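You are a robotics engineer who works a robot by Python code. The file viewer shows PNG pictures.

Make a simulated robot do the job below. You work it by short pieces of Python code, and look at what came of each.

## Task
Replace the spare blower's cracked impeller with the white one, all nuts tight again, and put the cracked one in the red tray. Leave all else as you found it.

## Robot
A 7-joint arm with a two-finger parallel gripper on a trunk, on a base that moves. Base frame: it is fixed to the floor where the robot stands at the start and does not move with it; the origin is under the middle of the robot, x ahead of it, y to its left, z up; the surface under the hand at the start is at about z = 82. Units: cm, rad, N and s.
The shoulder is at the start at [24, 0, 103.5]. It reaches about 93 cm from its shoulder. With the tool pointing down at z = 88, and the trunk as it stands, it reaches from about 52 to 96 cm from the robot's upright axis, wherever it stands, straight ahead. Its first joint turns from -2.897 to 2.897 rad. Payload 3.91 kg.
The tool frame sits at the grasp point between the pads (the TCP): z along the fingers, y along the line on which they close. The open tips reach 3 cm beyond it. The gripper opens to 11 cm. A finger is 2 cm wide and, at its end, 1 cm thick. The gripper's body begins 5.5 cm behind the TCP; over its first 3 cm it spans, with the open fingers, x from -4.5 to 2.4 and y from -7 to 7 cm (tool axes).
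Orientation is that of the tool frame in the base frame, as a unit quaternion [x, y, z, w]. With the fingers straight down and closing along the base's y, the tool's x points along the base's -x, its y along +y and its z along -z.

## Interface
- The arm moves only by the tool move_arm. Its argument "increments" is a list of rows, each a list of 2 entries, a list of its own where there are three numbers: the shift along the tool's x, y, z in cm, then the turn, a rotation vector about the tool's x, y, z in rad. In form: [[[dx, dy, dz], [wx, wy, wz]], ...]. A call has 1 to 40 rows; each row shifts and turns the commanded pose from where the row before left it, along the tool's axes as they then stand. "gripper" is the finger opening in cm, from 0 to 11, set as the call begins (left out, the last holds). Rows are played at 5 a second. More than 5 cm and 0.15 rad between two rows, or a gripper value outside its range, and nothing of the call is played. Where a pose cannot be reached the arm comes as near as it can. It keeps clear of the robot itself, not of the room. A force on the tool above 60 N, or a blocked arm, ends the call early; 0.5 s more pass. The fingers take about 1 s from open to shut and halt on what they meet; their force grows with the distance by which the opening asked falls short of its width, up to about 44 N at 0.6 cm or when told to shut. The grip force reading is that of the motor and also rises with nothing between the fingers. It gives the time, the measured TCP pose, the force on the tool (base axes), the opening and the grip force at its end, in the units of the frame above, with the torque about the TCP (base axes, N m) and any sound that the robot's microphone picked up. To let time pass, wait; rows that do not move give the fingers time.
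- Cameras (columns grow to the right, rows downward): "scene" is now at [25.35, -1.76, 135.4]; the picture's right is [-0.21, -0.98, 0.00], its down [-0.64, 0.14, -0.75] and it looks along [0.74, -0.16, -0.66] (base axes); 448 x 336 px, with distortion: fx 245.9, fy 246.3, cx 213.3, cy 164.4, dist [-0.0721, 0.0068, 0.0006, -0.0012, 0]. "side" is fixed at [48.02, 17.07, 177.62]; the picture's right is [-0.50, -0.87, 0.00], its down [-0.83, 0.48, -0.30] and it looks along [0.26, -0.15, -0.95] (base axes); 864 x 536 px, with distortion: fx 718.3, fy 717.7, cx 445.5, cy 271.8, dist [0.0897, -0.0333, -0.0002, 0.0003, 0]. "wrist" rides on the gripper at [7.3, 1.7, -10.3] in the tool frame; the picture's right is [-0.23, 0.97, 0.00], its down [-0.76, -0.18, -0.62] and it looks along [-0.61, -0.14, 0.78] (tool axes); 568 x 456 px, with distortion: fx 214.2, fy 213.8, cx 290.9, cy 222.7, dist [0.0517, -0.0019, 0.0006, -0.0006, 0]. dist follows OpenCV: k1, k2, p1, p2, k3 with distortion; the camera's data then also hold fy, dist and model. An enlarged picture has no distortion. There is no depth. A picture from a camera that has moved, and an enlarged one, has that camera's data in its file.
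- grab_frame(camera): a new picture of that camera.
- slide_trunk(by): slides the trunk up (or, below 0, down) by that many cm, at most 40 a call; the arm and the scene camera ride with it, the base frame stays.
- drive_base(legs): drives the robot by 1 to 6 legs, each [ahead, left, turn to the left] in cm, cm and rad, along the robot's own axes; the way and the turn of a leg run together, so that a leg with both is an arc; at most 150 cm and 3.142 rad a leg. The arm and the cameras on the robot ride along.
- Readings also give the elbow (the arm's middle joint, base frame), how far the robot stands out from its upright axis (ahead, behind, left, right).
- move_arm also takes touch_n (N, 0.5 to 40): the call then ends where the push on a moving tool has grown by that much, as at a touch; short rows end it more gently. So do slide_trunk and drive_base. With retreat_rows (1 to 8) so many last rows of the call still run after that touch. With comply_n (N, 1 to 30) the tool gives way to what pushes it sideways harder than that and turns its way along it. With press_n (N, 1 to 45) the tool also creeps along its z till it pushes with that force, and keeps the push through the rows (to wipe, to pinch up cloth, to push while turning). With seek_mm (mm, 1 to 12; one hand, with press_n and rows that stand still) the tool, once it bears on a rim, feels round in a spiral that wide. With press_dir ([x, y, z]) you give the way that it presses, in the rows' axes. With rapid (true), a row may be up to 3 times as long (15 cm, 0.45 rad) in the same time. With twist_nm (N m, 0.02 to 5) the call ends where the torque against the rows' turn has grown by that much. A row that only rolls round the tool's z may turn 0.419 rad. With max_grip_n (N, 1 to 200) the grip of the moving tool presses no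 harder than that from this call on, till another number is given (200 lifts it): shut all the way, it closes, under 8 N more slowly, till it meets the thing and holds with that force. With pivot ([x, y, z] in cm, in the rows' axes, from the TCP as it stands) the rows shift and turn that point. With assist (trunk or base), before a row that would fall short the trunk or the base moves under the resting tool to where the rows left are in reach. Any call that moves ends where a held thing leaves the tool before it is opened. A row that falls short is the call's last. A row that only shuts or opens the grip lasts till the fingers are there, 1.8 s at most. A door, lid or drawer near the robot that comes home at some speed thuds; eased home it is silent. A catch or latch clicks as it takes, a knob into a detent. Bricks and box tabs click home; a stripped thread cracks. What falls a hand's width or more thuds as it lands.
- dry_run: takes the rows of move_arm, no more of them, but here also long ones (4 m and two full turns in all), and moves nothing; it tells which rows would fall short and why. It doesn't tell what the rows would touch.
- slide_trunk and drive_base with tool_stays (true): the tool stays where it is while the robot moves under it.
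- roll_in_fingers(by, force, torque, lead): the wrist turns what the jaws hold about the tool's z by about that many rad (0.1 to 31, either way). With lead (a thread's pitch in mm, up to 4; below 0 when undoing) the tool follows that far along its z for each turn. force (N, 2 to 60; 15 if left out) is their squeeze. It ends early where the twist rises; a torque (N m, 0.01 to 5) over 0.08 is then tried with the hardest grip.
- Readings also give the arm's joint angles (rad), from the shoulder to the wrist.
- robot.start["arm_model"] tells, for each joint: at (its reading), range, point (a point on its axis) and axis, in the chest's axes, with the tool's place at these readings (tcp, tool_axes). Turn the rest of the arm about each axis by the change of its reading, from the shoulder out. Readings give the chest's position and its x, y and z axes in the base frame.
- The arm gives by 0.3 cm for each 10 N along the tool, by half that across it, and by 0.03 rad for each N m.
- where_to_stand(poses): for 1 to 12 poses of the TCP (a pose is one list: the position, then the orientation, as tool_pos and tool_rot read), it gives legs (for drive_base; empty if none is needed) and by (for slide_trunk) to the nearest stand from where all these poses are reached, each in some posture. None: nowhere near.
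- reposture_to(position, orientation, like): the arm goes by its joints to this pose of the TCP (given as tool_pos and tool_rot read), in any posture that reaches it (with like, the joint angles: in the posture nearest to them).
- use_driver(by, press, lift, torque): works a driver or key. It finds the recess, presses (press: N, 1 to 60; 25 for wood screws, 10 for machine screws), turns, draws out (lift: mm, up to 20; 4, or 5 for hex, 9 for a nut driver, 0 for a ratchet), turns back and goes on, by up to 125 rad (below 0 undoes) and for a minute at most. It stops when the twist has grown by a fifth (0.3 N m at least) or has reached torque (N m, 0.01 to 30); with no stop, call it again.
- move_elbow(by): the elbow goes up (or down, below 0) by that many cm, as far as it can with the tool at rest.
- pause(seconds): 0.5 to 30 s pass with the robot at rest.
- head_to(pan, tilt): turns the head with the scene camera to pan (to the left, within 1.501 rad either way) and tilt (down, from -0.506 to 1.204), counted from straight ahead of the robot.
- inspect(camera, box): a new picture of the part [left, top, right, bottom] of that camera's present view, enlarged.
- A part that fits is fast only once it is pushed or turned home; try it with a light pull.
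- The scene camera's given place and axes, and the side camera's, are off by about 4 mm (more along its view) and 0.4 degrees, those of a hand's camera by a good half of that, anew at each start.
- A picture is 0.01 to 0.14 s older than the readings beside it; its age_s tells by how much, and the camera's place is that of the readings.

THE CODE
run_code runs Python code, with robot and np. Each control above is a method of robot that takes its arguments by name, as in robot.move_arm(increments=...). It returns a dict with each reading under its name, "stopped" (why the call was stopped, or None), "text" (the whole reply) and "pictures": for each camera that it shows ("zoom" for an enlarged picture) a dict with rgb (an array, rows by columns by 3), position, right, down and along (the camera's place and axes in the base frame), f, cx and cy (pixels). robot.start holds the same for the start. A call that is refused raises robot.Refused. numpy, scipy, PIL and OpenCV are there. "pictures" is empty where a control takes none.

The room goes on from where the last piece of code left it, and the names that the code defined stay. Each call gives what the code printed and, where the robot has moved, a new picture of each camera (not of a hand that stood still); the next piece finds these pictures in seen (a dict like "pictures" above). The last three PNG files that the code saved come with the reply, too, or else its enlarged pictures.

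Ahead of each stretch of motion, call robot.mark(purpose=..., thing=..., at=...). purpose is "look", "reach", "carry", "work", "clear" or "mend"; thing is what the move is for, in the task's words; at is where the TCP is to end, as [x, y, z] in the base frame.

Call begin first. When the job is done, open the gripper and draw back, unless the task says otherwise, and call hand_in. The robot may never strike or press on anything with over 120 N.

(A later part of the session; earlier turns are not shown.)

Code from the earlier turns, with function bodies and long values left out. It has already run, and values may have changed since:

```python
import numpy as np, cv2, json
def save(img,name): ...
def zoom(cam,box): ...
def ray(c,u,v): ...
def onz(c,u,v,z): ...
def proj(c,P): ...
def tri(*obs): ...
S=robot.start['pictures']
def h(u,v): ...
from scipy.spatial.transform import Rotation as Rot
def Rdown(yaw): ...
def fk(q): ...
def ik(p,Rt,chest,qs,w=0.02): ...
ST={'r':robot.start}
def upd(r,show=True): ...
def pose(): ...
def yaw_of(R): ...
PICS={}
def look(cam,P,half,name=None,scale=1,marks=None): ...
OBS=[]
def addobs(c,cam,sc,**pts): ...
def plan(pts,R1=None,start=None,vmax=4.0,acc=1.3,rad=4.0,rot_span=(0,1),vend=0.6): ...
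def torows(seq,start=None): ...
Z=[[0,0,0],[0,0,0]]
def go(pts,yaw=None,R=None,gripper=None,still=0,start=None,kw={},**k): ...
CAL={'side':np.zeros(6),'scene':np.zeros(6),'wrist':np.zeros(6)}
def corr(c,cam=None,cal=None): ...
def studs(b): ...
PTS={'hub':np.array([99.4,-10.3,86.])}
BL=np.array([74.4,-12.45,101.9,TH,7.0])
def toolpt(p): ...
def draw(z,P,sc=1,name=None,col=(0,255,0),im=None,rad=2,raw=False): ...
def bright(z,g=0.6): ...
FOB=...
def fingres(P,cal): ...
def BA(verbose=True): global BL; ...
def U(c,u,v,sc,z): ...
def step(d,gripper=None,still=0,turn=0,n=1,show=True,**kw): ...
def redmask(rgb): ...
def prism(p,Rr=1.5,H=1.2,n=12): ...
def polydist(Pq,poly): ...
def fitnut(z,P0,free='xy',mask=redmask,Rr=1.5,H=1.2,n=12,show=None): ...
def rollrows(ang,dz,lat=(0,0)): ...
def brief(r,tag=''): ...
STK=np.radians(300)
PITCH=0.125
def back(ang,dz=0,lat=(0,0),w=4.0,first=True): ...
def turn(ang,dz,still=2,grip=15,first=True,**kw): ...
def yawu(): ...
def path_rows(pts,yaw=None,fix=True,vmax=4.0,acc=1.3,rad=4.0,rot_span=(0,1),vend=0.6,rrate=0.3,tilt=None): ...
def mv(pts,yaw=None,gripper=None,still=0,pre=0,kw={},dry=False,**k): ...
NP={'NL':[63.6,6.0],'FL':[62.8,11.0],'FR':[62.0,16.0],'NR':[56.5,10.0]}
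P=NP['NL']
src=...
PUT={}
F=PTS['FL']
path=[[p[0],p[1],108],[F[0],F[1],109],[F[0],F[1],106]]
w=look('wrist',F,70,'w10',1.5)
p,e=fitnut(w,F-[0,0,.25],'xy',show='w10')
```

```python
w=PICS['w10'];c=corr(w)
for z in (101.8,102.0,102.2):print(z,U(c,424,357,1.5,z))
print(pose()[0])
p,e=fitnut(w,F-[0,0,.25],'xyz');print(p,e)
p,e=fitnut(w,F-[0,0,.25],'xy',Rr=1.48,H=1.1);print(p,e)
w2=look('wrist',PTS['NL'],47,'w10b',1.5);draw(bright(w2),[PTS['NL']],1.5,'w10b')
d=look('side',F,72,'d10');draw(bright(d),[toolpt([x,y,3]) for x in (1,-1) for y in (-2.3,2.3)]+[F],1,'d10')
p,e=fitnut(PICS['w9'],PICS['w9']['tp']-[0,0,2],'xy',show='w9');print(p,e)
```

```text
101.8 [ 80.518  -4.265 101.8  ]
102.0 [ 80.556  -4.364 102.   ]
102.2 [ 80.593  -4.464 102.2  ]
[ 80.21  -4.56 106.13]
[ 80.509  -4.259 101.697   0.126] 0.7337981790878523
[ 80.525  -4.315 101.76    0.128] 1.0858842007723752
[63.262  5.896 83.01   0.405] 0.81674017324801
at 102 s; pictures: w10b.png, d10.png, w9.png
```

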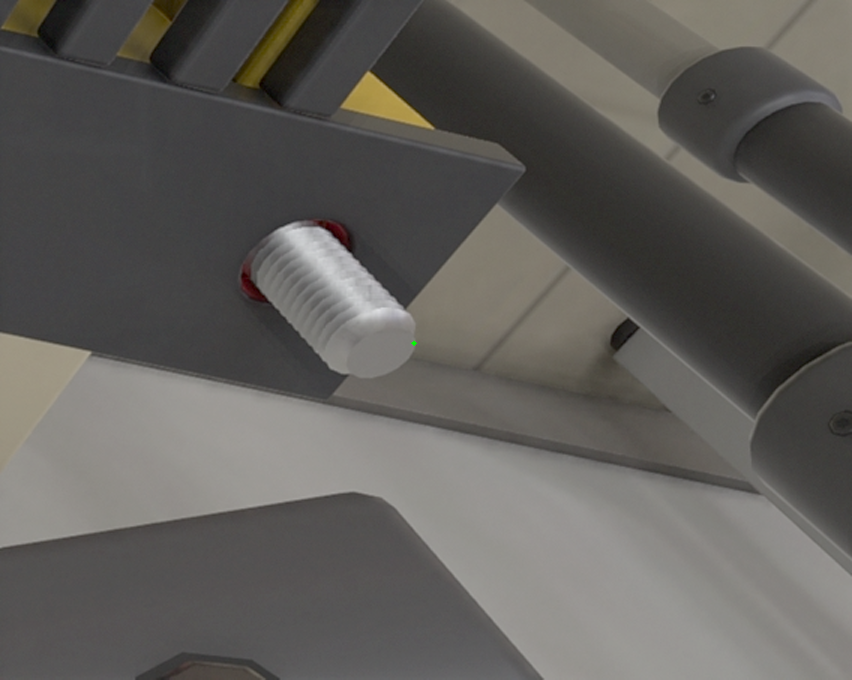

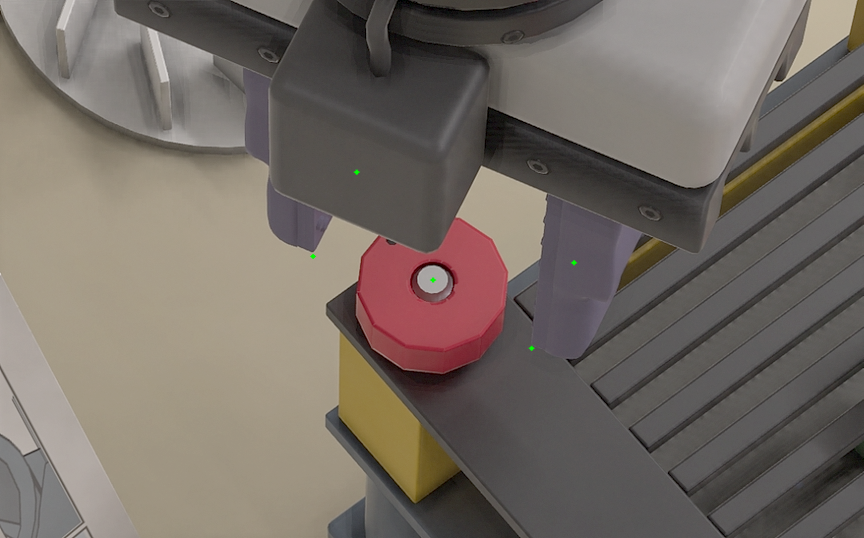

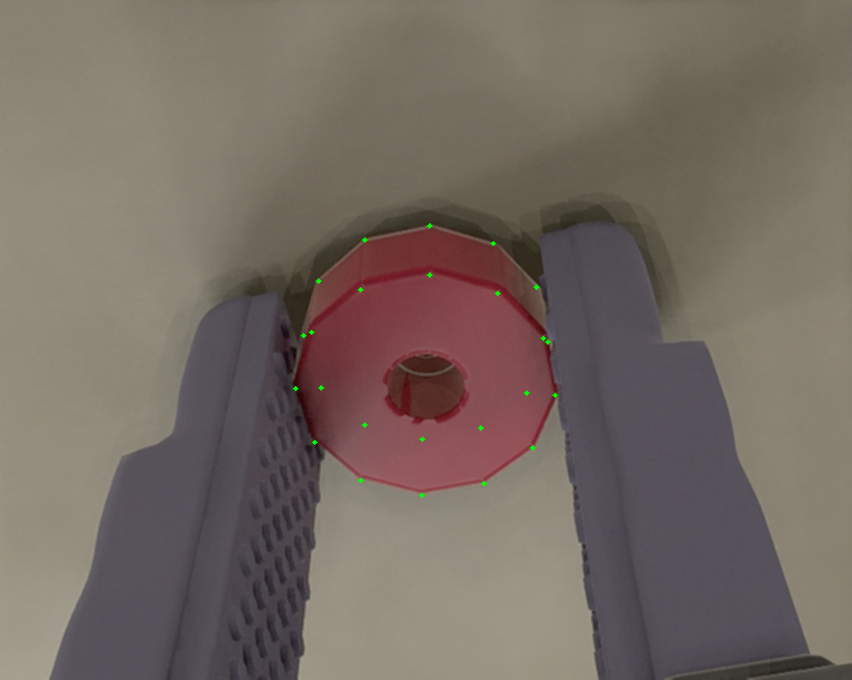

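```python
for n,c in PICS.items():
    if c['cam']=='wrist':
        Ri=c['tR'].inv();print(n,Ri.apply(c['position']-c['tp']),Ri.apply(c['along']),Ri.apply(c['right']))
```

```text
w1 [  7.1     1.64  -10.248] [-0.607 -0.139  0.782] [-0.226  0.974 -0.002]
w1b [  7.1     1.64  -10.248] [-0.607 -0.139  0.782] [-0.226  0.974 -0.002]
w2 [  7.418   1.815 -10.229] [-0.607 -0.141  0.782] [-0.225  0.974  0.002]
w2b [  7.418   1.815 -10.229] [-0.607 -0.141  0.782] [-0.225  0.974  0.002]
w2c [  7.418   1.815 -10.229] [-0.607 -0.141  0.782] [-0.225  0.974  0.002]
w2d [  7.418   1.815 -10.229] [-0.607 -0.141  0.782] [-0.225  0.974  0.002]
w3 [  7.245   1.773 -10.16 ] [-0.606 -0.141  0.783] [-0.227  0.974 -0.   ]
w4 [  7.371   1.807 -10.081] [-0.607 -0.141  0.782] [-0.226  0.974  0.001]
w5 [  7.374   1.758 -10.041] [-0.606 -0.141  0.783] [-0.225  0.974  0.001]
w6 [  7.273   1.773 -10.192] [-0.607 -0.141  0.782] [-0.227  0.974 -0.001]
w7_0 [  7.175   1.811 -10.309] [-0.609 -0.141  0.78 ] [-0.226  0.974 -0.001]
w7_1 [  7.082   1.691 -10.171] [-0.608 -0.142  0.781] [-0.228  0.974  0.   ]
w8 [  7.28    1.853 -10.316] [-0.605 -0.14   0.783] [-0.226  0.974 -0.   ]
w9 [  7.364   1.679 -10.36 ] [-0.607 -0.143  0.781] [-0.229  0.974  0.001]
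w10 [  7.212   1.552 -10.22 ] [-0.606 -0.141  0.783] [-0.228  0.974 -0.001]
w10b [  7.212   1.552 -10.22 ] [-0.606 -0.141  0.783] [-0.228  0.974 -0.001]
at 102 s; pictures: none, as the robot has not moved
```

```python
def camR(c):
    R=np.array([c['right'],c['down'],c['along']]).T;U_,_,V=np.linalg.svd(R);return Rot.from_matrix(U_@V)
MS=[]
seenp=set()
for n,c in PICS.items():
    if c['cam']=='wrist' and tuple(c['position']) not in seenp:
        seenp.add(tuple(c['position']));MS.append((c['tR'].inv().apply(c['position']-c['tp']),c['tR'].inv()*camR(c)))
c=S['wrist'];R_=Rot.from_quat(robot.start['tool_rot']);MS.append((R_.inv().apply(c['position']-np.array(robot.start['tool_pos'])),R_.inv()*camR(c)))
def mount():
    global MP,MR
    MP=np.mean([m[0] for m in MS],0);MP=np.clip(MP,[7.25,1.65,-10.35],[7.35,1.75,-10.25]);MR=Rot.concatenate([m[1] for m in MS]).mean()
mount();print(MP,np.std([m[0] for m in MS],0),len(MS))
def tool_from(c):
    R=camR(c)*MR.inv();return np.array(c['position'])-R.apply(MP),R
for n,c in PICS.items():
    if c['cam']=='wrist':
        c['tp_read']=c['tp'];c['tp'],c['tR']=tool_from(c);print(n,c['tp'],c['tp_read'],np.degrees(c['tR'].apply([0,0,1])[:2]))
addobs(PICS['w10'],'wrist',1.5,FL=(424,357));addobs(PICS['w10b'],'wrist',1.5,NL=(380,351));addobs(PICS['w5'],'wrist',2,NL=(571,473))
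FOB+= [('w3',2,(303,368),(1,-1),4.4),('w3',2,(816,256),(1,1),4.4),('w3',2,(368,545),(-1,-1),4.4)]
src=src.replace("0.055 if cam=='wrist' else 0.02","0.02");exec(src)
BA(2);print(fingres(PTS,CAL))
```

```text
[  7.259   1.749 -10.25 ] [0.105 0.087 0.089] 12
w1 [ 61.249  -1.871 122.873] [ 61.09  -1.79 122.88] [0.107 0.006]
w1b [ 61.249  -1.871 122.873] [ 61.09  -1.79 122.88] [0.107 0.006]
w2 [ 66.737  -6.388 107.814] [ 66.7   -6.55 107.83] [-0.221  0.376]
w2b [ 66.737  -6.388 107.814] [ 66.7   -6.55 107.83] [-0.221  0.376]
w2c [ 66.737  -6.388 107.814] [ 66.7   -6.55 107.83] [-0.221  0.376]
w2d [ 66.737  -6.388 107.814] [ 66.7   -6.55 107.83] [-0.221  0.376]
w3 [ 66.562  -6.466 103.773] [ 66.54  -6.46 103.87] [ 0.01  -0.107]
w4 [ 66.565  -6.481 103.545] [ 66.5   -6.58 103.71] [-0.074 -0.173]
w5 [ 66.5    -6.456 103.495] [ 66.5   -6.58 103.71] [-0.087 -0.097]
w6 [ 66.554  -6.38  103.675] [ 66.53  -6.39 103.73] [-0.303 -0.519]
w7_0 [ 66.572  -6.407 104.077] [ 66.53  -6.53 104.  ] [ 0.164 -0.377]
w7_1 [ 66.613  -6.495 104.282] [ 66.42  -6.56 104.35] [ 0.111 -0.354]
w8 [ 66.542  -6.578 106.098] [ 66.65  -6.64 106.05] [-0.003 -0.378]
w9 [63.341  6.197 85.128] [63.45  6.11 85.01] [-0.45  -0.325]
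w10 [ 80.356  -4.427 106.086] [ 80.21  -4.56 106.13] [-0.005  0.131]
w10b [ 80.356  -4.427 106.086] [ 80.21  -4.56 106.13] [-0.005  0.131]
cost 32.212138306288615 blower [ 74.595 -12.349 101.93 ] 8.410631211659512 7.040356375372882 sd [0.016 0.016 0.07  0.002 0.012]
side [ 0.016  0.121 -0.807] [ 0.138 -0.127 -0.05 ] sd [0.236 0.235 0.229]
scene [0.022 0.269 0.022] [ 0.279 -0.356 -0.197] sd [0.18  0.153 0.127]
wrist [-0.106 -0.077 -0.636] [ 0.215 -0.019  0.168] sd [0.021 0.042 0.061]
FL [ 80.53   -4.354 101.93 ]
NL [ 66.601  -6.414 101.93 ]
NR [ 68.66  -20.343 101.93 ]
FR [ 82.59  -18.284 101.93 ]
fg [0.97  0.087 3.004]
hub [ 99.835 -10.237  86.051]
('side', 'FL', array([-0.004, -0.003]))
('side', 'NL', array([0.012, 0.008]))
('side', 'NR', array([-0.002,  0.009]))
('side', 'FR', array([-0.004, -0.011]))
('side', 'hub', array([-0.002, -0.004]))
('scene', 'FL', array([-0.043,  0.054]))
('scene', 'NL', array([-0.028,  0.04 ]))
('scene', 'NR', array([0.028, 0.004]))
('scene', 'FL', array([-0.029,  0.015]))
('scene', 'NL', array([ 0.004, -0.003]))
('scene', 'NR', array([ 0.031, -0.007]))
('scene', 'FR', array([ 0.027, -0.033]))
('scene', 'hub', array([ 0.001, -0.022]))
('wrist', 'FL', array([ 0.069, -0.022]))
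('wrist', 'NL', array([ 0.023, -0.073]))
('wrist', 'NR', array([-0.034, -0.004]))
('wrist', 'FR', array([0.009, 0.04 ]))
('wrist', 'FL', array([ 0.01 , -0.055]))
('wrist', 'hub', array([-0.017,  0.036]))
('wrist', 'NL', array([-0.015,  0.028]))
('wrist', 'FL', array([0.024, 0.054]))
('wrist', 'hub', array([-0.021, -0.014]))
('wrist', 'FL', array([-0.048,  0.009]))
('scene', 'NR', array([ 0.008, -0.001]))
('scene', 'FR', array([ 0.013, -0.035]))
('scene', 'hub', array([-0.034, -0.042]))
('wrist', 'NL', array([-0.052, -0.032]))
('wrist', 'NL', array([-0.003, -0.07 ]))
('wrist', 'NL', array([0.042, 0.033]))
('wrist', 'NL', array([-0.004,  0.02 ]))
('wrist', 'FL', array([-0.017,  0.04 ]))
('wrist', 'NL', array([ 0.072, -0.005]))
('wrist', 'NL', array([ 0.079, -0.024]))
[-0.507  0.871  0.069 -0.633 -0.155 -1.445  0.344 -0.235 -0.817 -0.731 -0.086 -0.128  1.007 -0.447 -0.177 -0.814  0.241 -0.305 -0.474]
at 102 s; pictures: none, as the robot has not moved
```

```python
def pose():
    r=ST['r']
    if '_pose' not in r:
        c=(r.get('pictures') or {}).get('wrist') or robot.grab_frame(camera='wrist')['pictures']['wrist']
        r['_pose']=tool_from(c)
    p,R=r['_pose'];return p.copy(),R
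def rollrows(ang,dz,lat=(0,0)):
    if abs(ang)<=.28:
        n=int(np.ceil(abs(ang)/.14)) or 1;a=[abs(ang)/n]*n
    else:
        n=int(np.ceil((abs(ang)-.28)/.415));a=[.14]+[(abs(ang)-.28)/n]*n+[.14]
    R=pose()[1];rows=[];tot_=max(sum(a),1e-9)
    for i,k in enumerate(a):
        l=R.inv().apply([lat[0],lat[1],0]) if i==len(a)-1 else np.zeros(3)
        rows.append([[float(l[0]),float(l[1]),float(dz*k/tot_)],[0,0,float(np.sign(ang)*k)]]);R=R*Rot.from_rotvec([0,0,np.sign(ang)*k])
    return rows
def brief(r,tag=''):
    ST['r']=r;p,R=pose()
    print(tag,'t=%.1f'%r['time'],p,'yaw %.1f'%yawu(),'tilt',np.degrees(R.apply([0,0,1])[:2]).round(1),'F',r.get('mean force',r['wrist_force']),'T',r['torque'],'w',r['gripper_width'],'q7',r['joint angles'][6],r['stopped'] or '',*[l for l in r['text'].split('\n') if 'sound' in l or 'heard' in l or 'microph' in l])
    return r
def mv(pts,yaw=None,gripper=None,still=0,pre=0,kw={},dry=False,**k):
    rows=[Z]*pre+path_rows(pts,yaw,**k)+[Z]*still
    if dry:
        print(len(rows),robot.dry_run(increments=rows)['text'][:500]);return
    a=dict(kw)
    if gripper is not None:a['gripper']=gripper
    r=brief(robot.move_arm(increments=rows,**a),'mv');print('   rows',len(rows),'err',pose()[0]-pts[-1],'joints',r['joint angles'],'elbow',r['elbow'])
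    extra(r);return r
def extra(r):
    for l in r['text'].split('\n'):
        if not l.startswith(('time:','tool_pos','tool_rot','wrist_force','torque:','gripper_width','gripper_force','joint angles','elbow','trunk travel','robot x','stands out','chest ','head pan','joints allow','mean force')) and l.strip() and l!=r['stopped']: print('   >',l)
def step(d,gripper=None,still=0,turn=0,n=1,show=True,**kw):
    p,R=pose();rows=[]
    for k in range(n):
        rows.append([[float(x) for x in R.inv().apply(np.array(d,float)/n)],[0,0,float(turn/n)]]);R=R*Rot.from_rotvec([0,0,turn/n])
    if gripper is not None:kw['gripper']=gripper
    r=robot.move_arm(increments=rows+[Z]*still,**kw);ST['r']=r
    if show:brief(r,'step');extra(r)
    return r
def undo(nmax=5,stk=STK,extra_=0.12,grip=18,wopen=4.0,sgn=-1):
    for k in range(nmax):
        r=turn(sgn*stk,-(PITCH*stk/2/np.pi+extra_),grip=grip);extra(r)
        F=np.array(r['mean force'])
        if r['stopped']:return 'stopped'
        if F[2]>-1.0: print('free after',k+1);return 'free'
        if k<nmax-1:
            lat=np.clip(F[:2]*0.012,-.1,.1) if np.hypot(*F[:2])>2 else (0,0)
            back(-sgn*stk,extra_,lat=lat,w=wopen)
    return 'still on'
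w=PICS['w10'];F=U(corr(w),424,357,1.5,BL[2]);print(F,pose()[0])
robot.mark(purpose='reach',thing='far-left red thumb nut',at=[F[0],F[1],103.6])
r=mv([[F[0],F[1],105.2],[F[0],F[1],103.62]],yaw=-275,vmax=1.2,rad=.5)
w=look('wrist',PTS['FL'],70,'w11',1.5);draw(bright(w),[PTS['FL'],toolpt([0,0,pose()[0][2]-BL[2]])],1.5,'w11')
```

```text
[ 80.53   -4.401 101.93 ] [ 80.356  -4.427 106.086]
mv t=103.1 [ 80.328  -4.45  103.488] yaw -275.1 tilt [0.1 0. ] F [-0.1, 0.6, 0.5] T [0.0, 0.01, 0.0] w 4.43 q7 2.813 
   rows 5 err [-0.202 -0.049 -0.132] joints [0.735, 1.913, -1.543, 1.897, -1.237, 1.487, 2.813] elbow [62.61, -35.95, 126.06]
at 103 s; pictures: scene, wrist, side, w11.png
```

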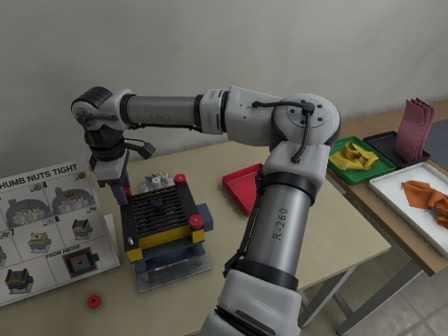

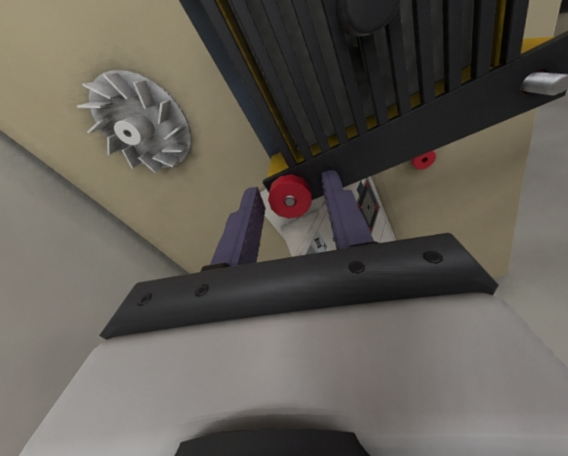

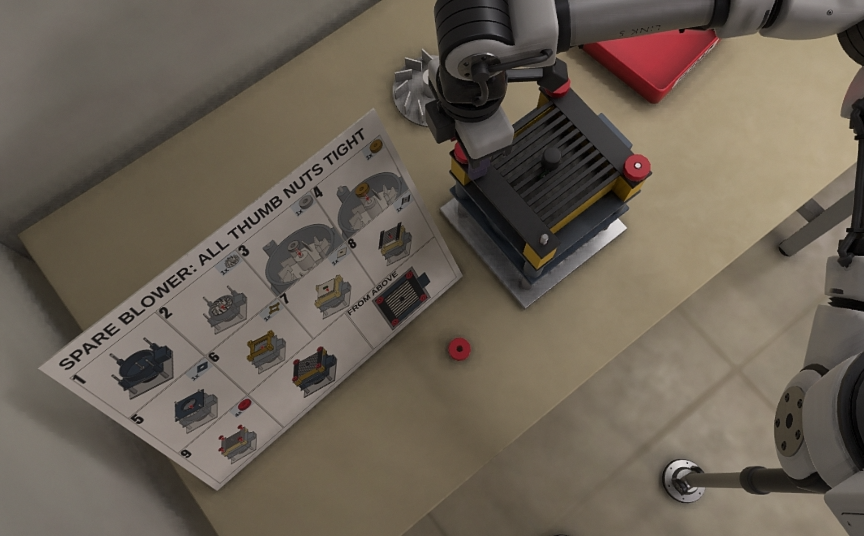

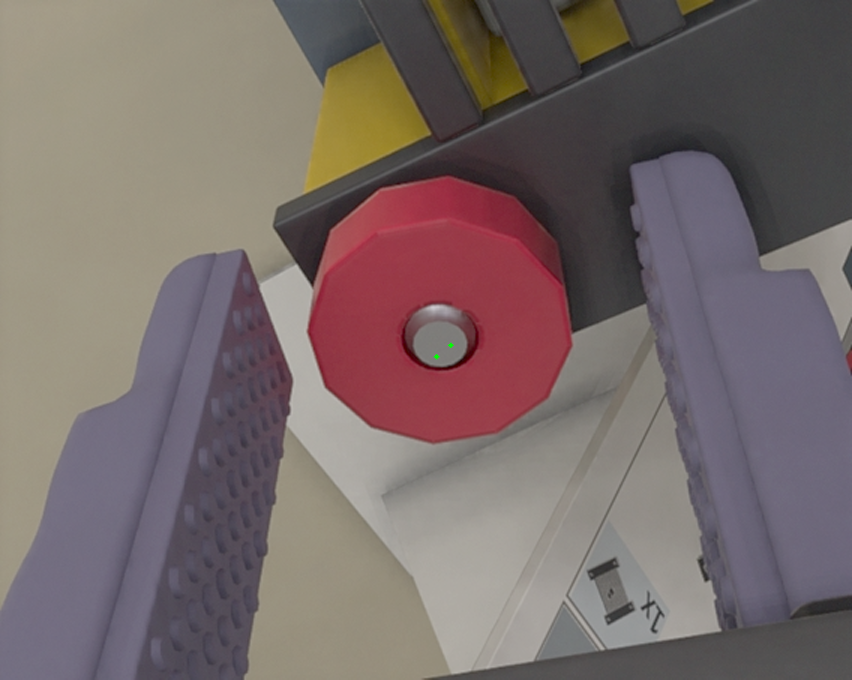

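```python
def pose():
    r=ST['r']
    if '_pose' not in r:
        c=(r.get('pictures') or {}).get('wrist') or robot.grab_frame(camera='wrist')['pictures']['wrist']
        p,R=tool_from(c);r['_pose']=((p+np.array(r['tool_pos']))/2,R)
    p,R=r['_pose'];return p.copy(),R
_look=look
def look(cam,P,half,name=None,scale=1):
    z=_look(cam,P,half,name,scale)
    if cam=='wrist':
        z['tp_avg']=z['tp'];z['tp'],z['tR']=tool_from(z)
    return z
def cc(z):
    """calibrated camera, placed by the averaged tool pose"""
    c=corr(z)
    if z['cam']=='wrist' and 'tp_avg' in z:c['position']=c['position']+z['tp_avg']-z['tp']
    return c
robot.mark(purpose='work',thing='far-left red thumb nut: undo',at=[80.5,-4.4,104.3])
step([0.1,0,0.05],gripper=3.4)
print(undo())
w=look('wrist',PTS['FL'],70,'w12',1.5)
```

```text
step t=103.9 [ 80.548  -4.492 103.567] yaw -275.2 tilt [ 0.1 -0.1] F [-0.1, 0.1, -0.3] T [0.03, -0.04, 0.04] w 3.54 q7 2.81 
 TURN t=107.9 [ 80.425  -4.475 103.577] yaw 25.2 tilt [-0.3 -0.4] F [-3.61, -0.52, -4.37] T [-0.05, 0.06, -0.02] w 2.84 q7 -2.382 
 back t=112.2 [ 80.6    -4.588 103.809] yaw -275.3 tilt [ 0.2 -0.1] F [-0.3, -0.3, -0.3] T [0.0, 0.02, 0.0] w 4.02 q7 2.805 
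 TURN t=116.6 [ 80.359  -4.549 103.887] yaw 25.3 tilt [-0.1  0. ] F [-3.64, -1.24, -1.57] T [-0.1, 0.09, 0.01] w 2.9 q7 -2.384 
 back t=120.3 [ 80.56   -4.529 103.888] yaw -275.3 tilt [ 0.2 -0.1] F [1.1, 0.4, -0.3] T [-0.01, 0.0, -0.02] w 4.02 q7 2.805 
 TURN t=124.7 [ 80.533  -4.436 103.98 ] yaw 25.0 tilt [ 0.  -0.2] F [-0.34, -0.57, -2.48] T [-0.02, 0.01, 0.0] w 2.76 q7 -2.379 
 back t=128.4 [ 80.538  -4.485 104.02 ] yaw -275.2 tilt [-0.1  0.1] F [0.6, -1.1, -0.1] T [0.03, 0.04, -0.01] w 3.99 q7 2.801 
 TURN t=132.8 [ 80.429  -4.586 104.067] yaw 25.3 tilt [-0.2 -0.2] F [-0.75, 2.41, -5.81] T [0.01, -0.04, -0.02] w 2.85 q7 -2.381 
 back t=136.9 [ 80.483  -4.551 104.076] yaw -275.1 tilt [ 0.3 -0.1] F [0.2, 0.0, 0.3] T [0.04, -0.04, 0.01] w 4.05 q7 2.805 
 TURN t=141.3 [ 80.437  -4.564 104.544] yaw 24.9 tilt [0.  0.1] F [-0.16, 0.1, -0.18] T [0.01, -0.01, -0.01] w 2.9 q7 -2.375 
free after 5
free
at 141 s; pictures: scene, wrist, side, w12.png
```

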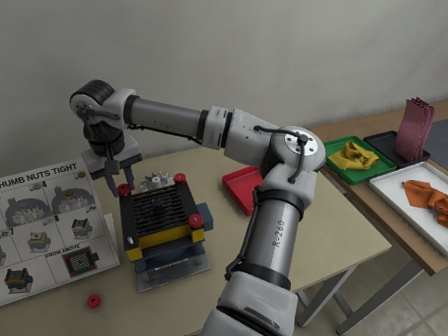

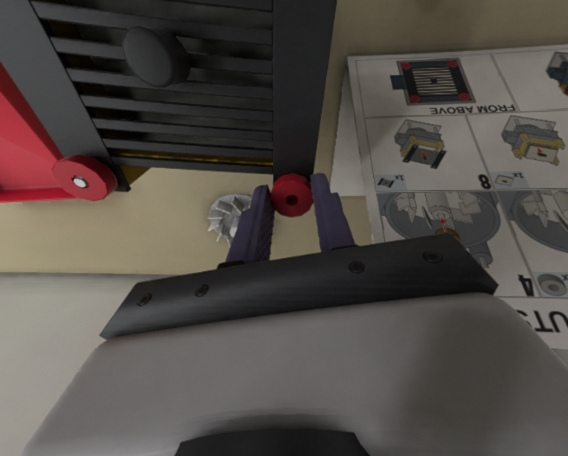

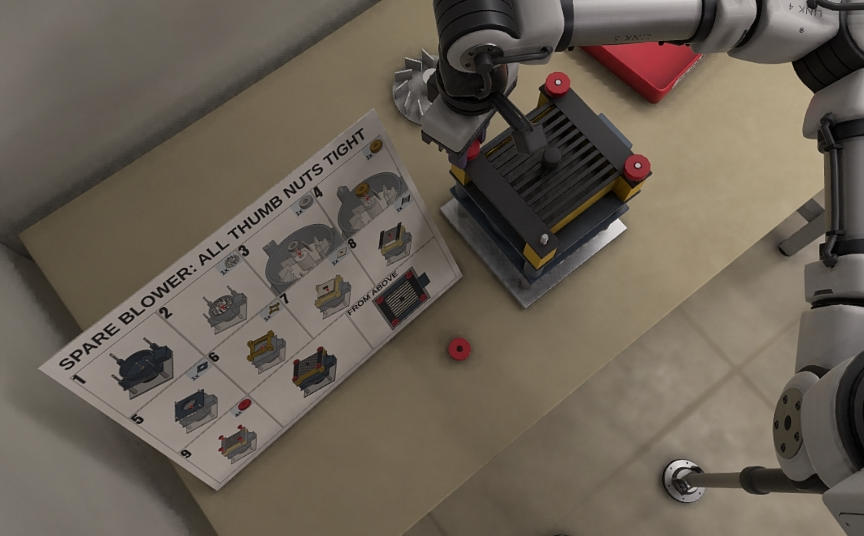

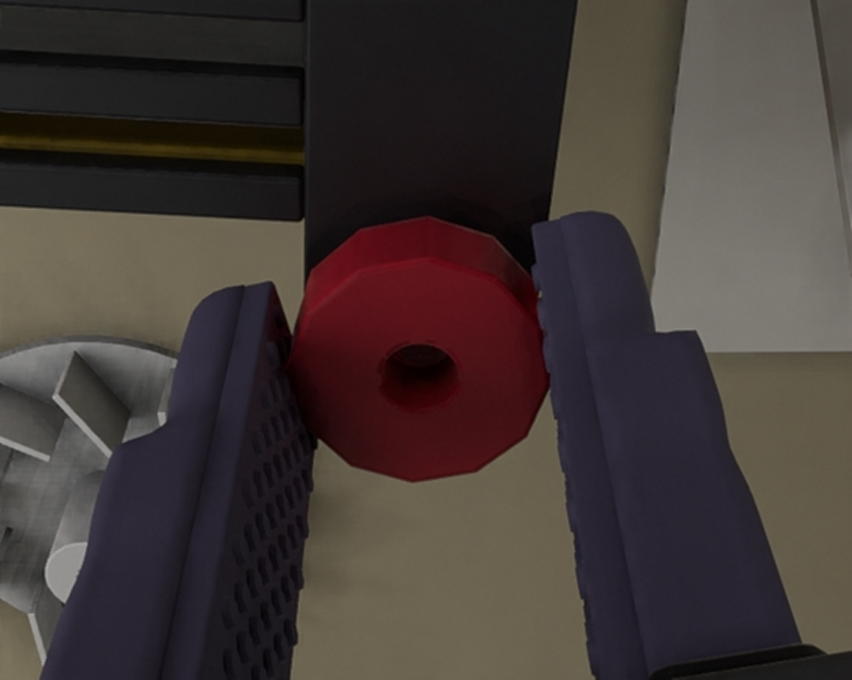

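```python
def park(key,label,P,zt=85.1,zc=107,yaw=-82,wopen=4.4):
    robot.mark(purpose='carry',thing=label,at=[P[0],P[1],zt])
    p=pose()[0]
    path=[[p[0],p[1],zc+.5],[P[0],P[1],zc],[P[0],P[1],zt+.8]]
    r=mv(path,yaw=yaw,rad=[1.3,8],rot_span=(0.06,.95))
    r=step([0,0,-1.4],n=6,touch_n=2.5)
    w=look('wrist',toolpt([0,0,2.5]),70,'put_'+key,1.5)
    PUT[key]=(pose()[0].copy(),yawu())
    robot.mark(purpose='clear',thing=label,at=[P[0],P[1],92])
    step([0,0,0],gripper=wopen)
def hover_nut(key,label,yaw):
    F=PTS[key];p=pose()[0]
    robot.mark(purpose='reach',thing=label,at=[F[0],F[1],103.6])
    r=mv([[p[0],p[1],108.5],[F[0],F[1],109],[F[0],F[1],105.8]],yaw=yaw,rad=[7,3],rot_span=(0.12,1))
    w=look('wrist',F,70,'hov_'+key,1.5)
    p,e=fitnut(w,F-[0,0,.25],'xy');p[:2]+=(w['tp_avg']-w['tp'])[:2];print('   nut',p[:3],np.degrees(p[3]),e,'tool',pose()[0])
    return p
PUT['NL']=(np.array([63.4,6.15,85.07]),-81.6)
park('FL','far-left red thumb nut',NP['FL'])
pn=hover_nut('FR','far-right red thumb nut',-255)
```

```text
mv t=145.1 [62.751 10.929 85.712] yaw -81.8 tilt [ 0.1 -0.3] F [0.9, 0.6, 0.1] T [0.02, 0.0, 0.0] w 2.9 q7 0.192 
   rows 17 err [-0.049 -0.071 -0.188] joints [0.265, 1.737, -1.881, 2.187, -1.613, 1.229, 0.192] elbow [70.67, -22.21, 118.59]
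step t=146.5 [62.74  11.139 85.232] yaw -81.9 tilt [ 0.2 -0.3] F [-0.2, -0.5, 0.4] T [0.01, 0.02, 0.02] w 2.9 q7 0.192 stopped in row 4: the force on the tool changed by as much as was asked; the commanded pose now lies on the row's line, as far along as the tool got
step t=147.2 [62.74  11.139 85.237] yaw -81.9 tilt [ 0.2 -0.3] F [0.36, -0.06, 0.01] T [0.02, -0.02, 0.01] w 4.47 q7 0.192 
mv t=152.9 [ 82.778 -18.473 105.59 ] yaw -255.1 tilt [-0.2  0.2] F [-0.7, -0.7, -0.4] T [-0.04, 0.02, 0.01] w 4.47 q7 2.142 
   rows 26 err [ 0.189 -0.189 -0.21 ] joints [1.014, 1.906, -1.504, 1.836, -1.225, 1.545, 2.142] elbow [55.85, -42.88, 125.63]
   nut [ 82.43  -18.242 101.68 ] 7.372604057833151 1.222772615929566 tool [ 82.778 -18.473 105.59 ]
at 153 s; pictures: scene, wrist, side, put_FL.png, hov_FR.png
```

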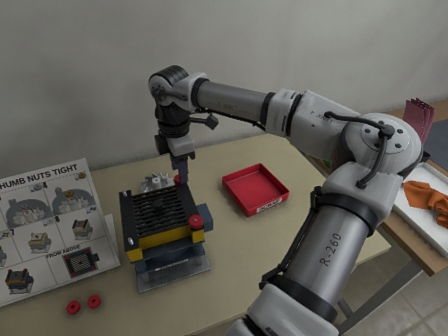

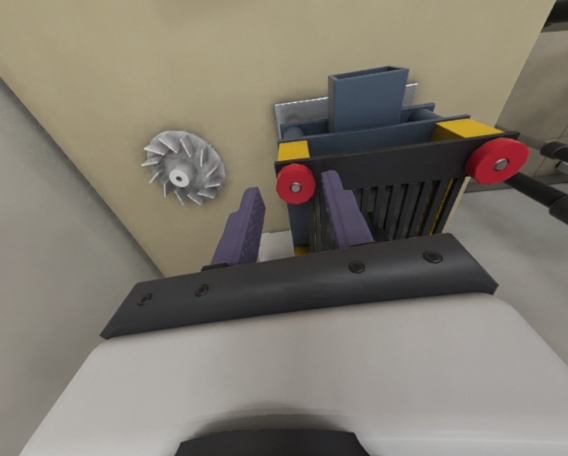

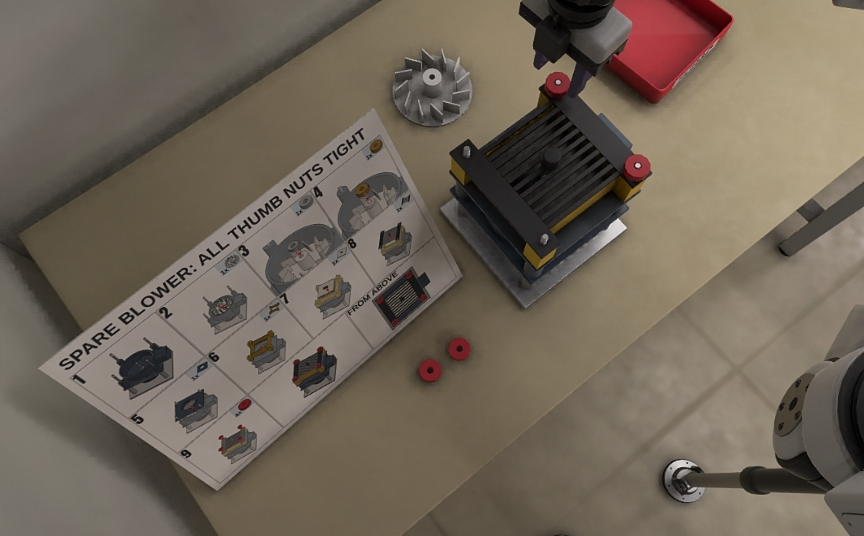

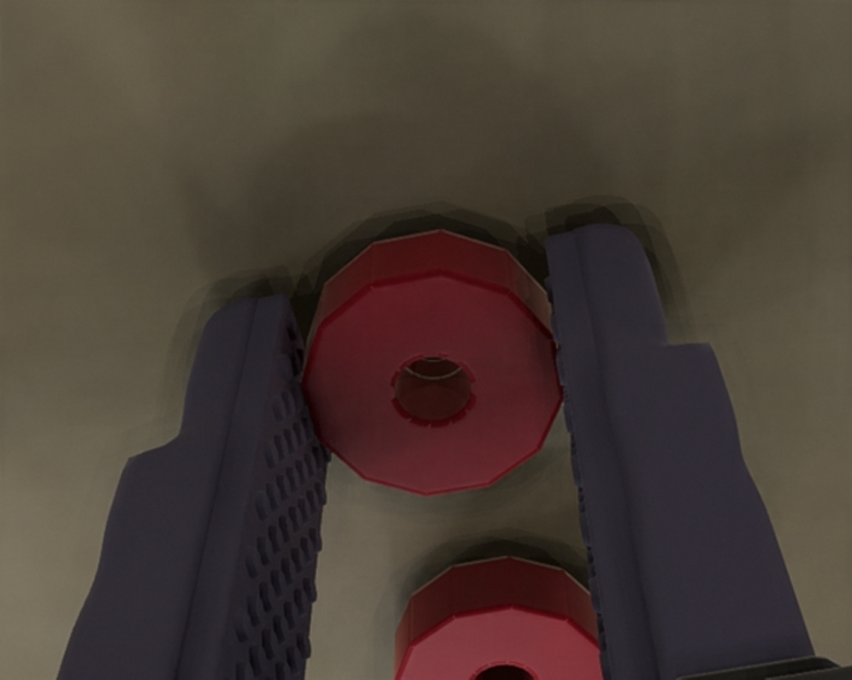

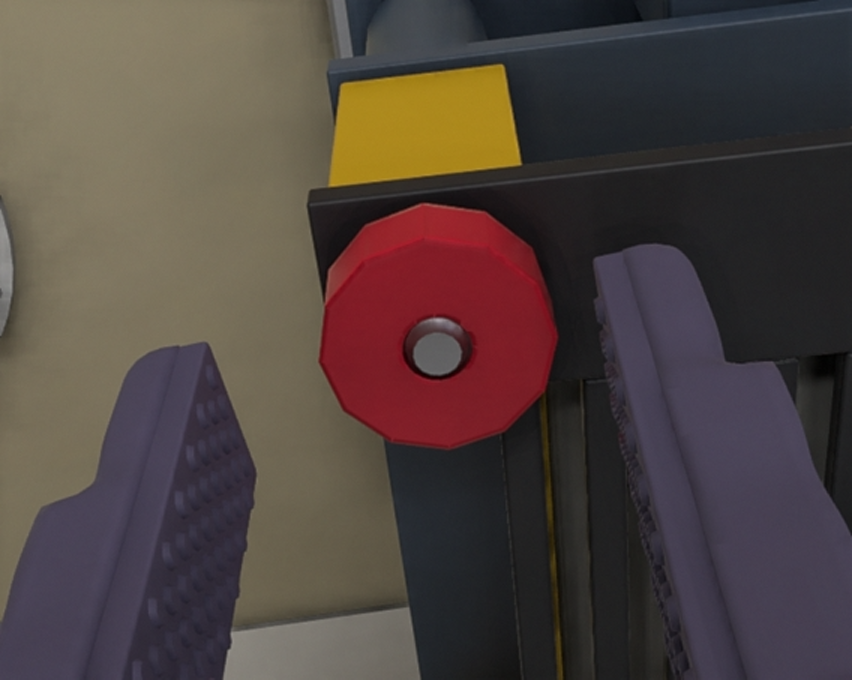

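```python
def studpix(z,P,rad=0.45):
    """centre of the flat stud top near the predicted point P (plain zoom px)"""
    c=corr(z);u=proj(c,P)[0];g=z['rgb'].astype(float);d=np.linalg.norm(P-c['position']);s=c['f']/d
    x0,y0=int(u[0]),int(u[1]);m=np.zeros((g.shape[0]+2,g.shape[1]+2),np.uint8)
    im=cv2.GaussianBlur(np.ascontiguousarray(z['rgb']),(3,3),0)
    cv2.floodFill(im,m,(x0,y0),0,(14,)*3,(14,)*3,4|cv2.FLOODFILL_MASK_ONLY|cv2.FLOODFILL_FIXED_RANGE|(1<<8))
    yy,xx=np.nonzero(m[1:-1,1:-1]);dia=2*np.sqrt(len(xx)/np.pi)/s
    return np.array([xx.mean(),yy.mean()]),dia
def undo(nmax=5,stk=np.radians(330),extra_=0.14,grip=18,wopen=4.0,sgn=-1,full=4):
    a=stk
    for k in range(nmax):
        r=turn(sgn*a,-(PITCH*a/2/np.pi+extra_),grip=grip);extra(r)
        F=np.array(r['mean force'])
        if r['stopped']:return 'stopped'
        if k>=2 and np.linalg.norm(F)<1.0 : print('free after',k+1);return 'free'
        if k<nmax-1:
            lat=np.clip(F[:2]*0.012,-.1,.1) if np.hypot(*F[:2])>2 else (0,0)
            if k+1>=full:a=np.radians(120)
            back(-sgn*a,extra_,lat=lat,w=wopen)
    return 'still on'
def descend_on(key,label,pn,q7t=2.85):
    w=PICS['hov_'+key];P0=np.r_[pn[:2]-(w['tp_avg']-w['tp'])[:2],BL[2]];uv,dia=studpix(w,P0)
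    F=onz(cc(w),*uv,BL[2]);print('stud',F,'dia',dia,'nut',pn[:2])
    if not(.45<dia<.75):F=np.r_[pn[:2],BL[2]]
    else:OBS.append((w,'wrist',key,*uv))
    y=yawu()-np.degrees(q7t-ST['r']['joint angles'][6])
    mv([[F[0],F[1],105.0],[F[0],F[1],103.66]],yaw=y,vmax=1.0,rad=.4)
    w=look('wrist',F,70,'at_'+key,1.5);p,e=fitnut(w,F-[0,0,.25],'xy')
    uv,dia=studpix(w,np.r_[p[:2],BL[2]]);G=onz(cc(w),*uv,BL[2]);d=(G-pose()[0])[:2];print('offset',d,dia,'by nut',p[:2]-w['tp'][:2])
    if not(.45<dia<.75):d=p[:2]-w['tp'][:2]
    else:OBS.append((w,'wrist',key,*uv))
    robot.mark(purpose='work',thing=label+': undo',at=[F[0],F[1],104.3])
    assert np.linalg.norm(d)<.4
    step([d[0],d[1],0],gripper=3.5)
descend_on('FR','far-right red thumb nut',pn)
res=undo();print(res)
w=look('wrist',PTS['FR'],70,'w13',1.5)
```

```text
stud [ 82.461 -18.355 101.93 ] dia 0.5522048080426467 nut [ 82.43  -18.242]
mv t=154.4 [ 82.361 -18.345 103.752] yaw -295.7 tilt [ 0.1 -0.3] F [0.8, 0.0, -0.2] T [0.03, 0.01, -0.01] w 4.47 q7 2.864 
   rows 6 err [-0.1    0.01   0.092] joints [1.019, 1.913, -1.546, 1.871, -1.241, 1.494, 2.864] elbow [55.91, -42.72, 125.9]
offset [0.06  0.035] 0.5434180195509867 by nut [0.132 0.128]
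step t=155.4 [ 82.512 -18.455 103.676] yaw -295.8 tilt [ 0.1 -0.1] F [0.1, -0.8, -0.1] T [0.01, 0.01, -0.01] w 3.64 q7 2.861 
 TURN t=160.0 [ 82.443 -18.36  103.751] yaw 34.5 tilt [-0.  -0.1] F [-1.47, -0.15, -3.42] T [0.05, 0.04, -0.01] w 2.86 q7 -2.841 
 back t=164.4 [ 82.384 -18.387 103.793] yaw -295.7 tilt [ 0.1 -0.2] F [-0.3, -0.3, -0.2] T [0.04, -0.05, -0.03] w 4.06 q7 2.855 
 TURN t=169.2 [ 82.482 -18.497 103.963] yaw 34.5 tilt [0.  0.1] F [-1.28, -0.04, -3.44] T [0.03, -0.01, -0.01] w 2.92 q7 -2.843 
 back t=173.4 [ 82.504 -18.382 103.963] yaw -295.8 tilt [ 0.1 -0.1] F [0.3, -0.3, 0.1] T [0.02, 0.01, 0.01] w 3.99 q7 2.845 
 TURN t=178.2 [ 82.408 -18.443 104.125] yaw 34.3 tilt [0.1 0. ] F [1.18, -0.47, -3.74] T [-0.03, 0.02, -0.02] w 2.77 q7 -2.84 
 back t=182.3 [ 82.543 -18.378 104.229] yaw -295.8 tilt [ 0.1 -0.1] F [0.4, -0.1, 0.6] T [-0.02, -0.02, 0.0] w 4.06 q7 2.852 
 TURN t=187.2 [ 82.371 -18.324 104.41 ] yaw 34.3 tilt [ 0. -0.] F [0.39, -0.4, -0.17] T [-0.01, -0.02, -0.05] w 2.86 q7 -2.845 
free after 4
free
at 187 s; pictures: scene, wrist, side, at_FR.png, w13.png
```

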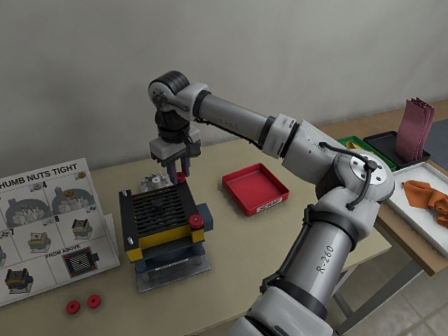

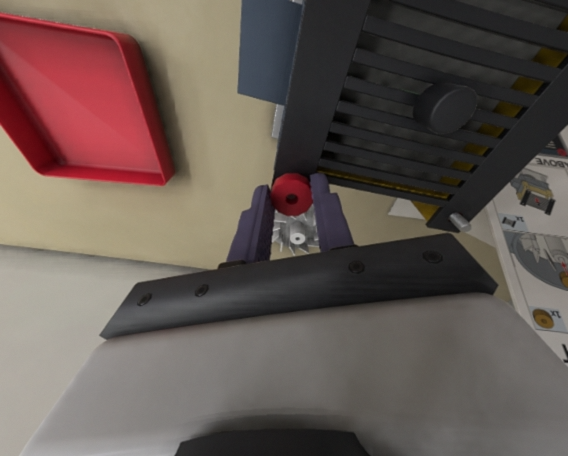

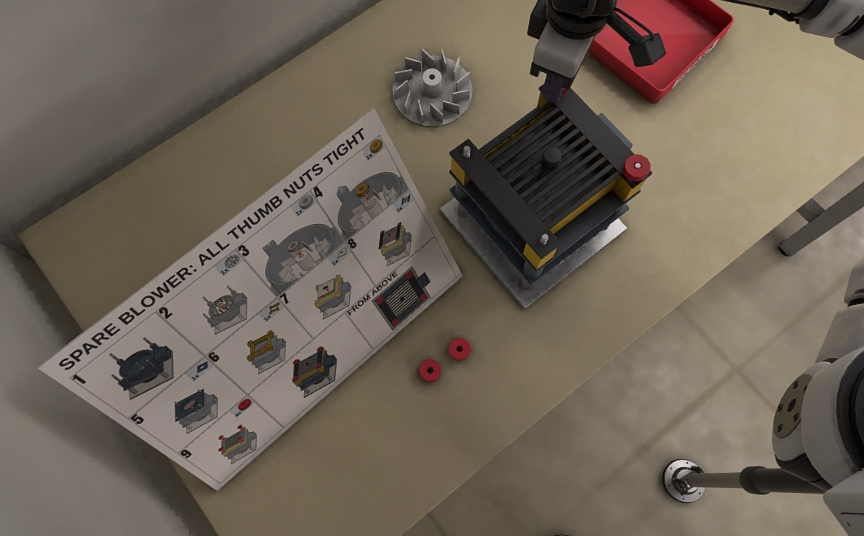

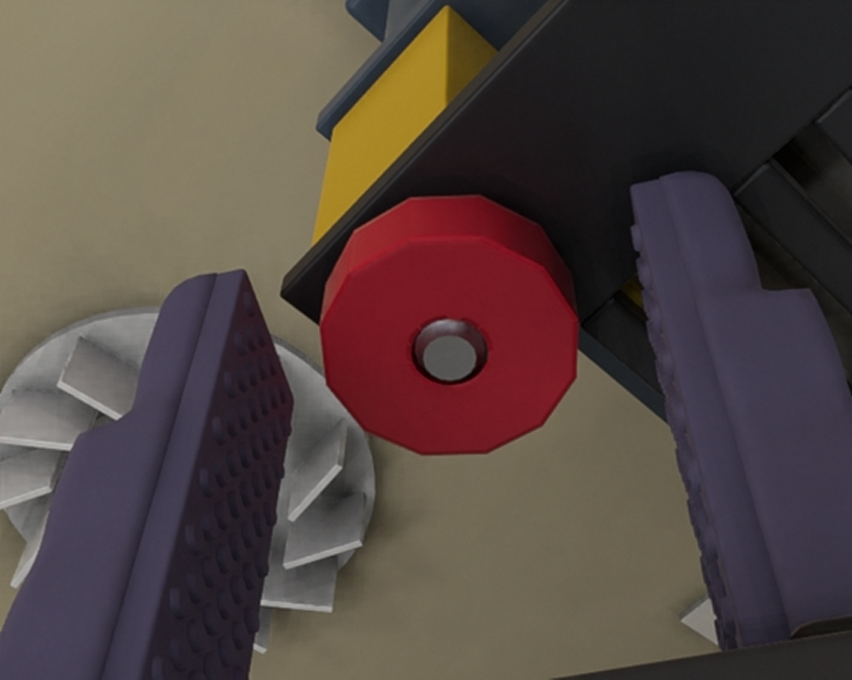

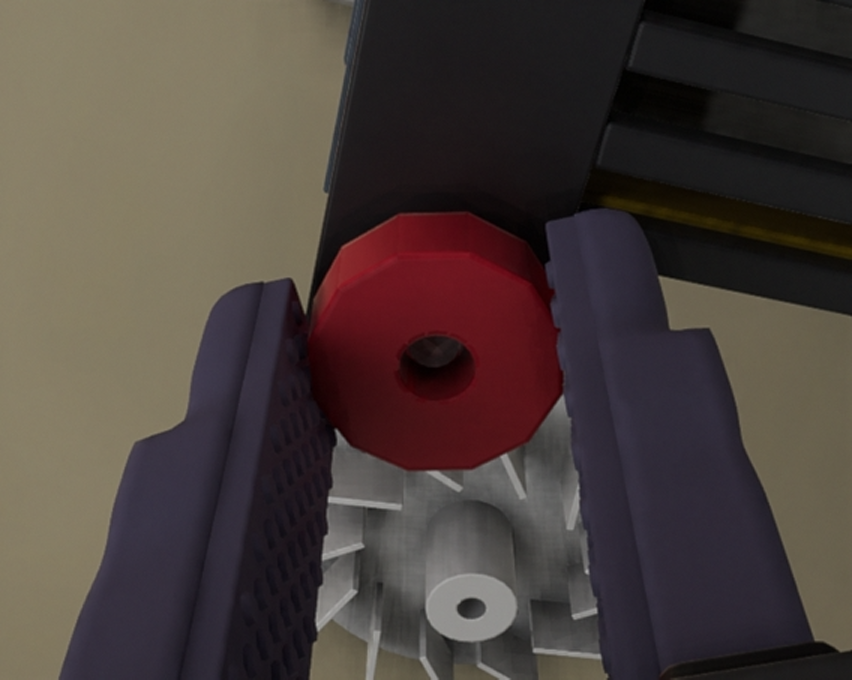

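```python
addobs(PICS['w13'],'wrist',1.5,hub=(471,607))
park('FR','far-right red thumb nut',NP['FR'],zt=85.2)
pn=hover_nut('NR','near-right red thumb nut',-262)
```

```text
mv t=191.5 [62.042 15.949 86.05 ] yaw -82.0 tilt [-0.2 -0.2] F [-0.1, 0.6, 0.0] T [-0.05, 0.02, -0.01] w 2.86 q7 0.227 
   rows 19 err [ 0.042 -0.051  0.05 ] joints [0.134, 1.698, -1.847, 2.089, -1.592, 1.271, 0.227] elbow [70.92, -17.26, 117.14]
step t=192.9 [62.073 15.954 85.376] yaw -81.8 tilt [-0.1 -0.2] F [0.4, -0.7, 1.5] T [0.02, 0.03, 0.01] w 2.86 q7 0.223 stopped in row 5: the force on the tool changed by as much as was asked; the commanded pose now lies on the row's line, as far along as the tool got
step t=193.7 [62.078 15.954 85.376] yaw -81.8 tilt [-0.1 -0.2] F [-0.13, 0.23, 0.46] T [-0.02, -0.01, 0.0] w 4.35 q7 0.225 
mv t=199.5 [ 68.475 -20.279 105.638] yaw -262.3 tilt [0.2 0.3] F [0.7, 0.4, -0.1] T [-0.01, -0.01, 0.0] w 4.35 q7 2.391 
   rows 27 err [-0.185  0.064 -0.162] joints [1.375, 1.934, -1.328, 2.302, -1.143, 1.494, 2.391] elbow [45.21, -48.14, 127.21]
   nut [ 68.643 -20.198 101.68 ] 8.922387849039362 1.3498601094079676 tool [ 68.475 -20.279 105.638]
at 200 s; pictures: scene, wrist, side, put_FR.png, hov_NR.png
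```

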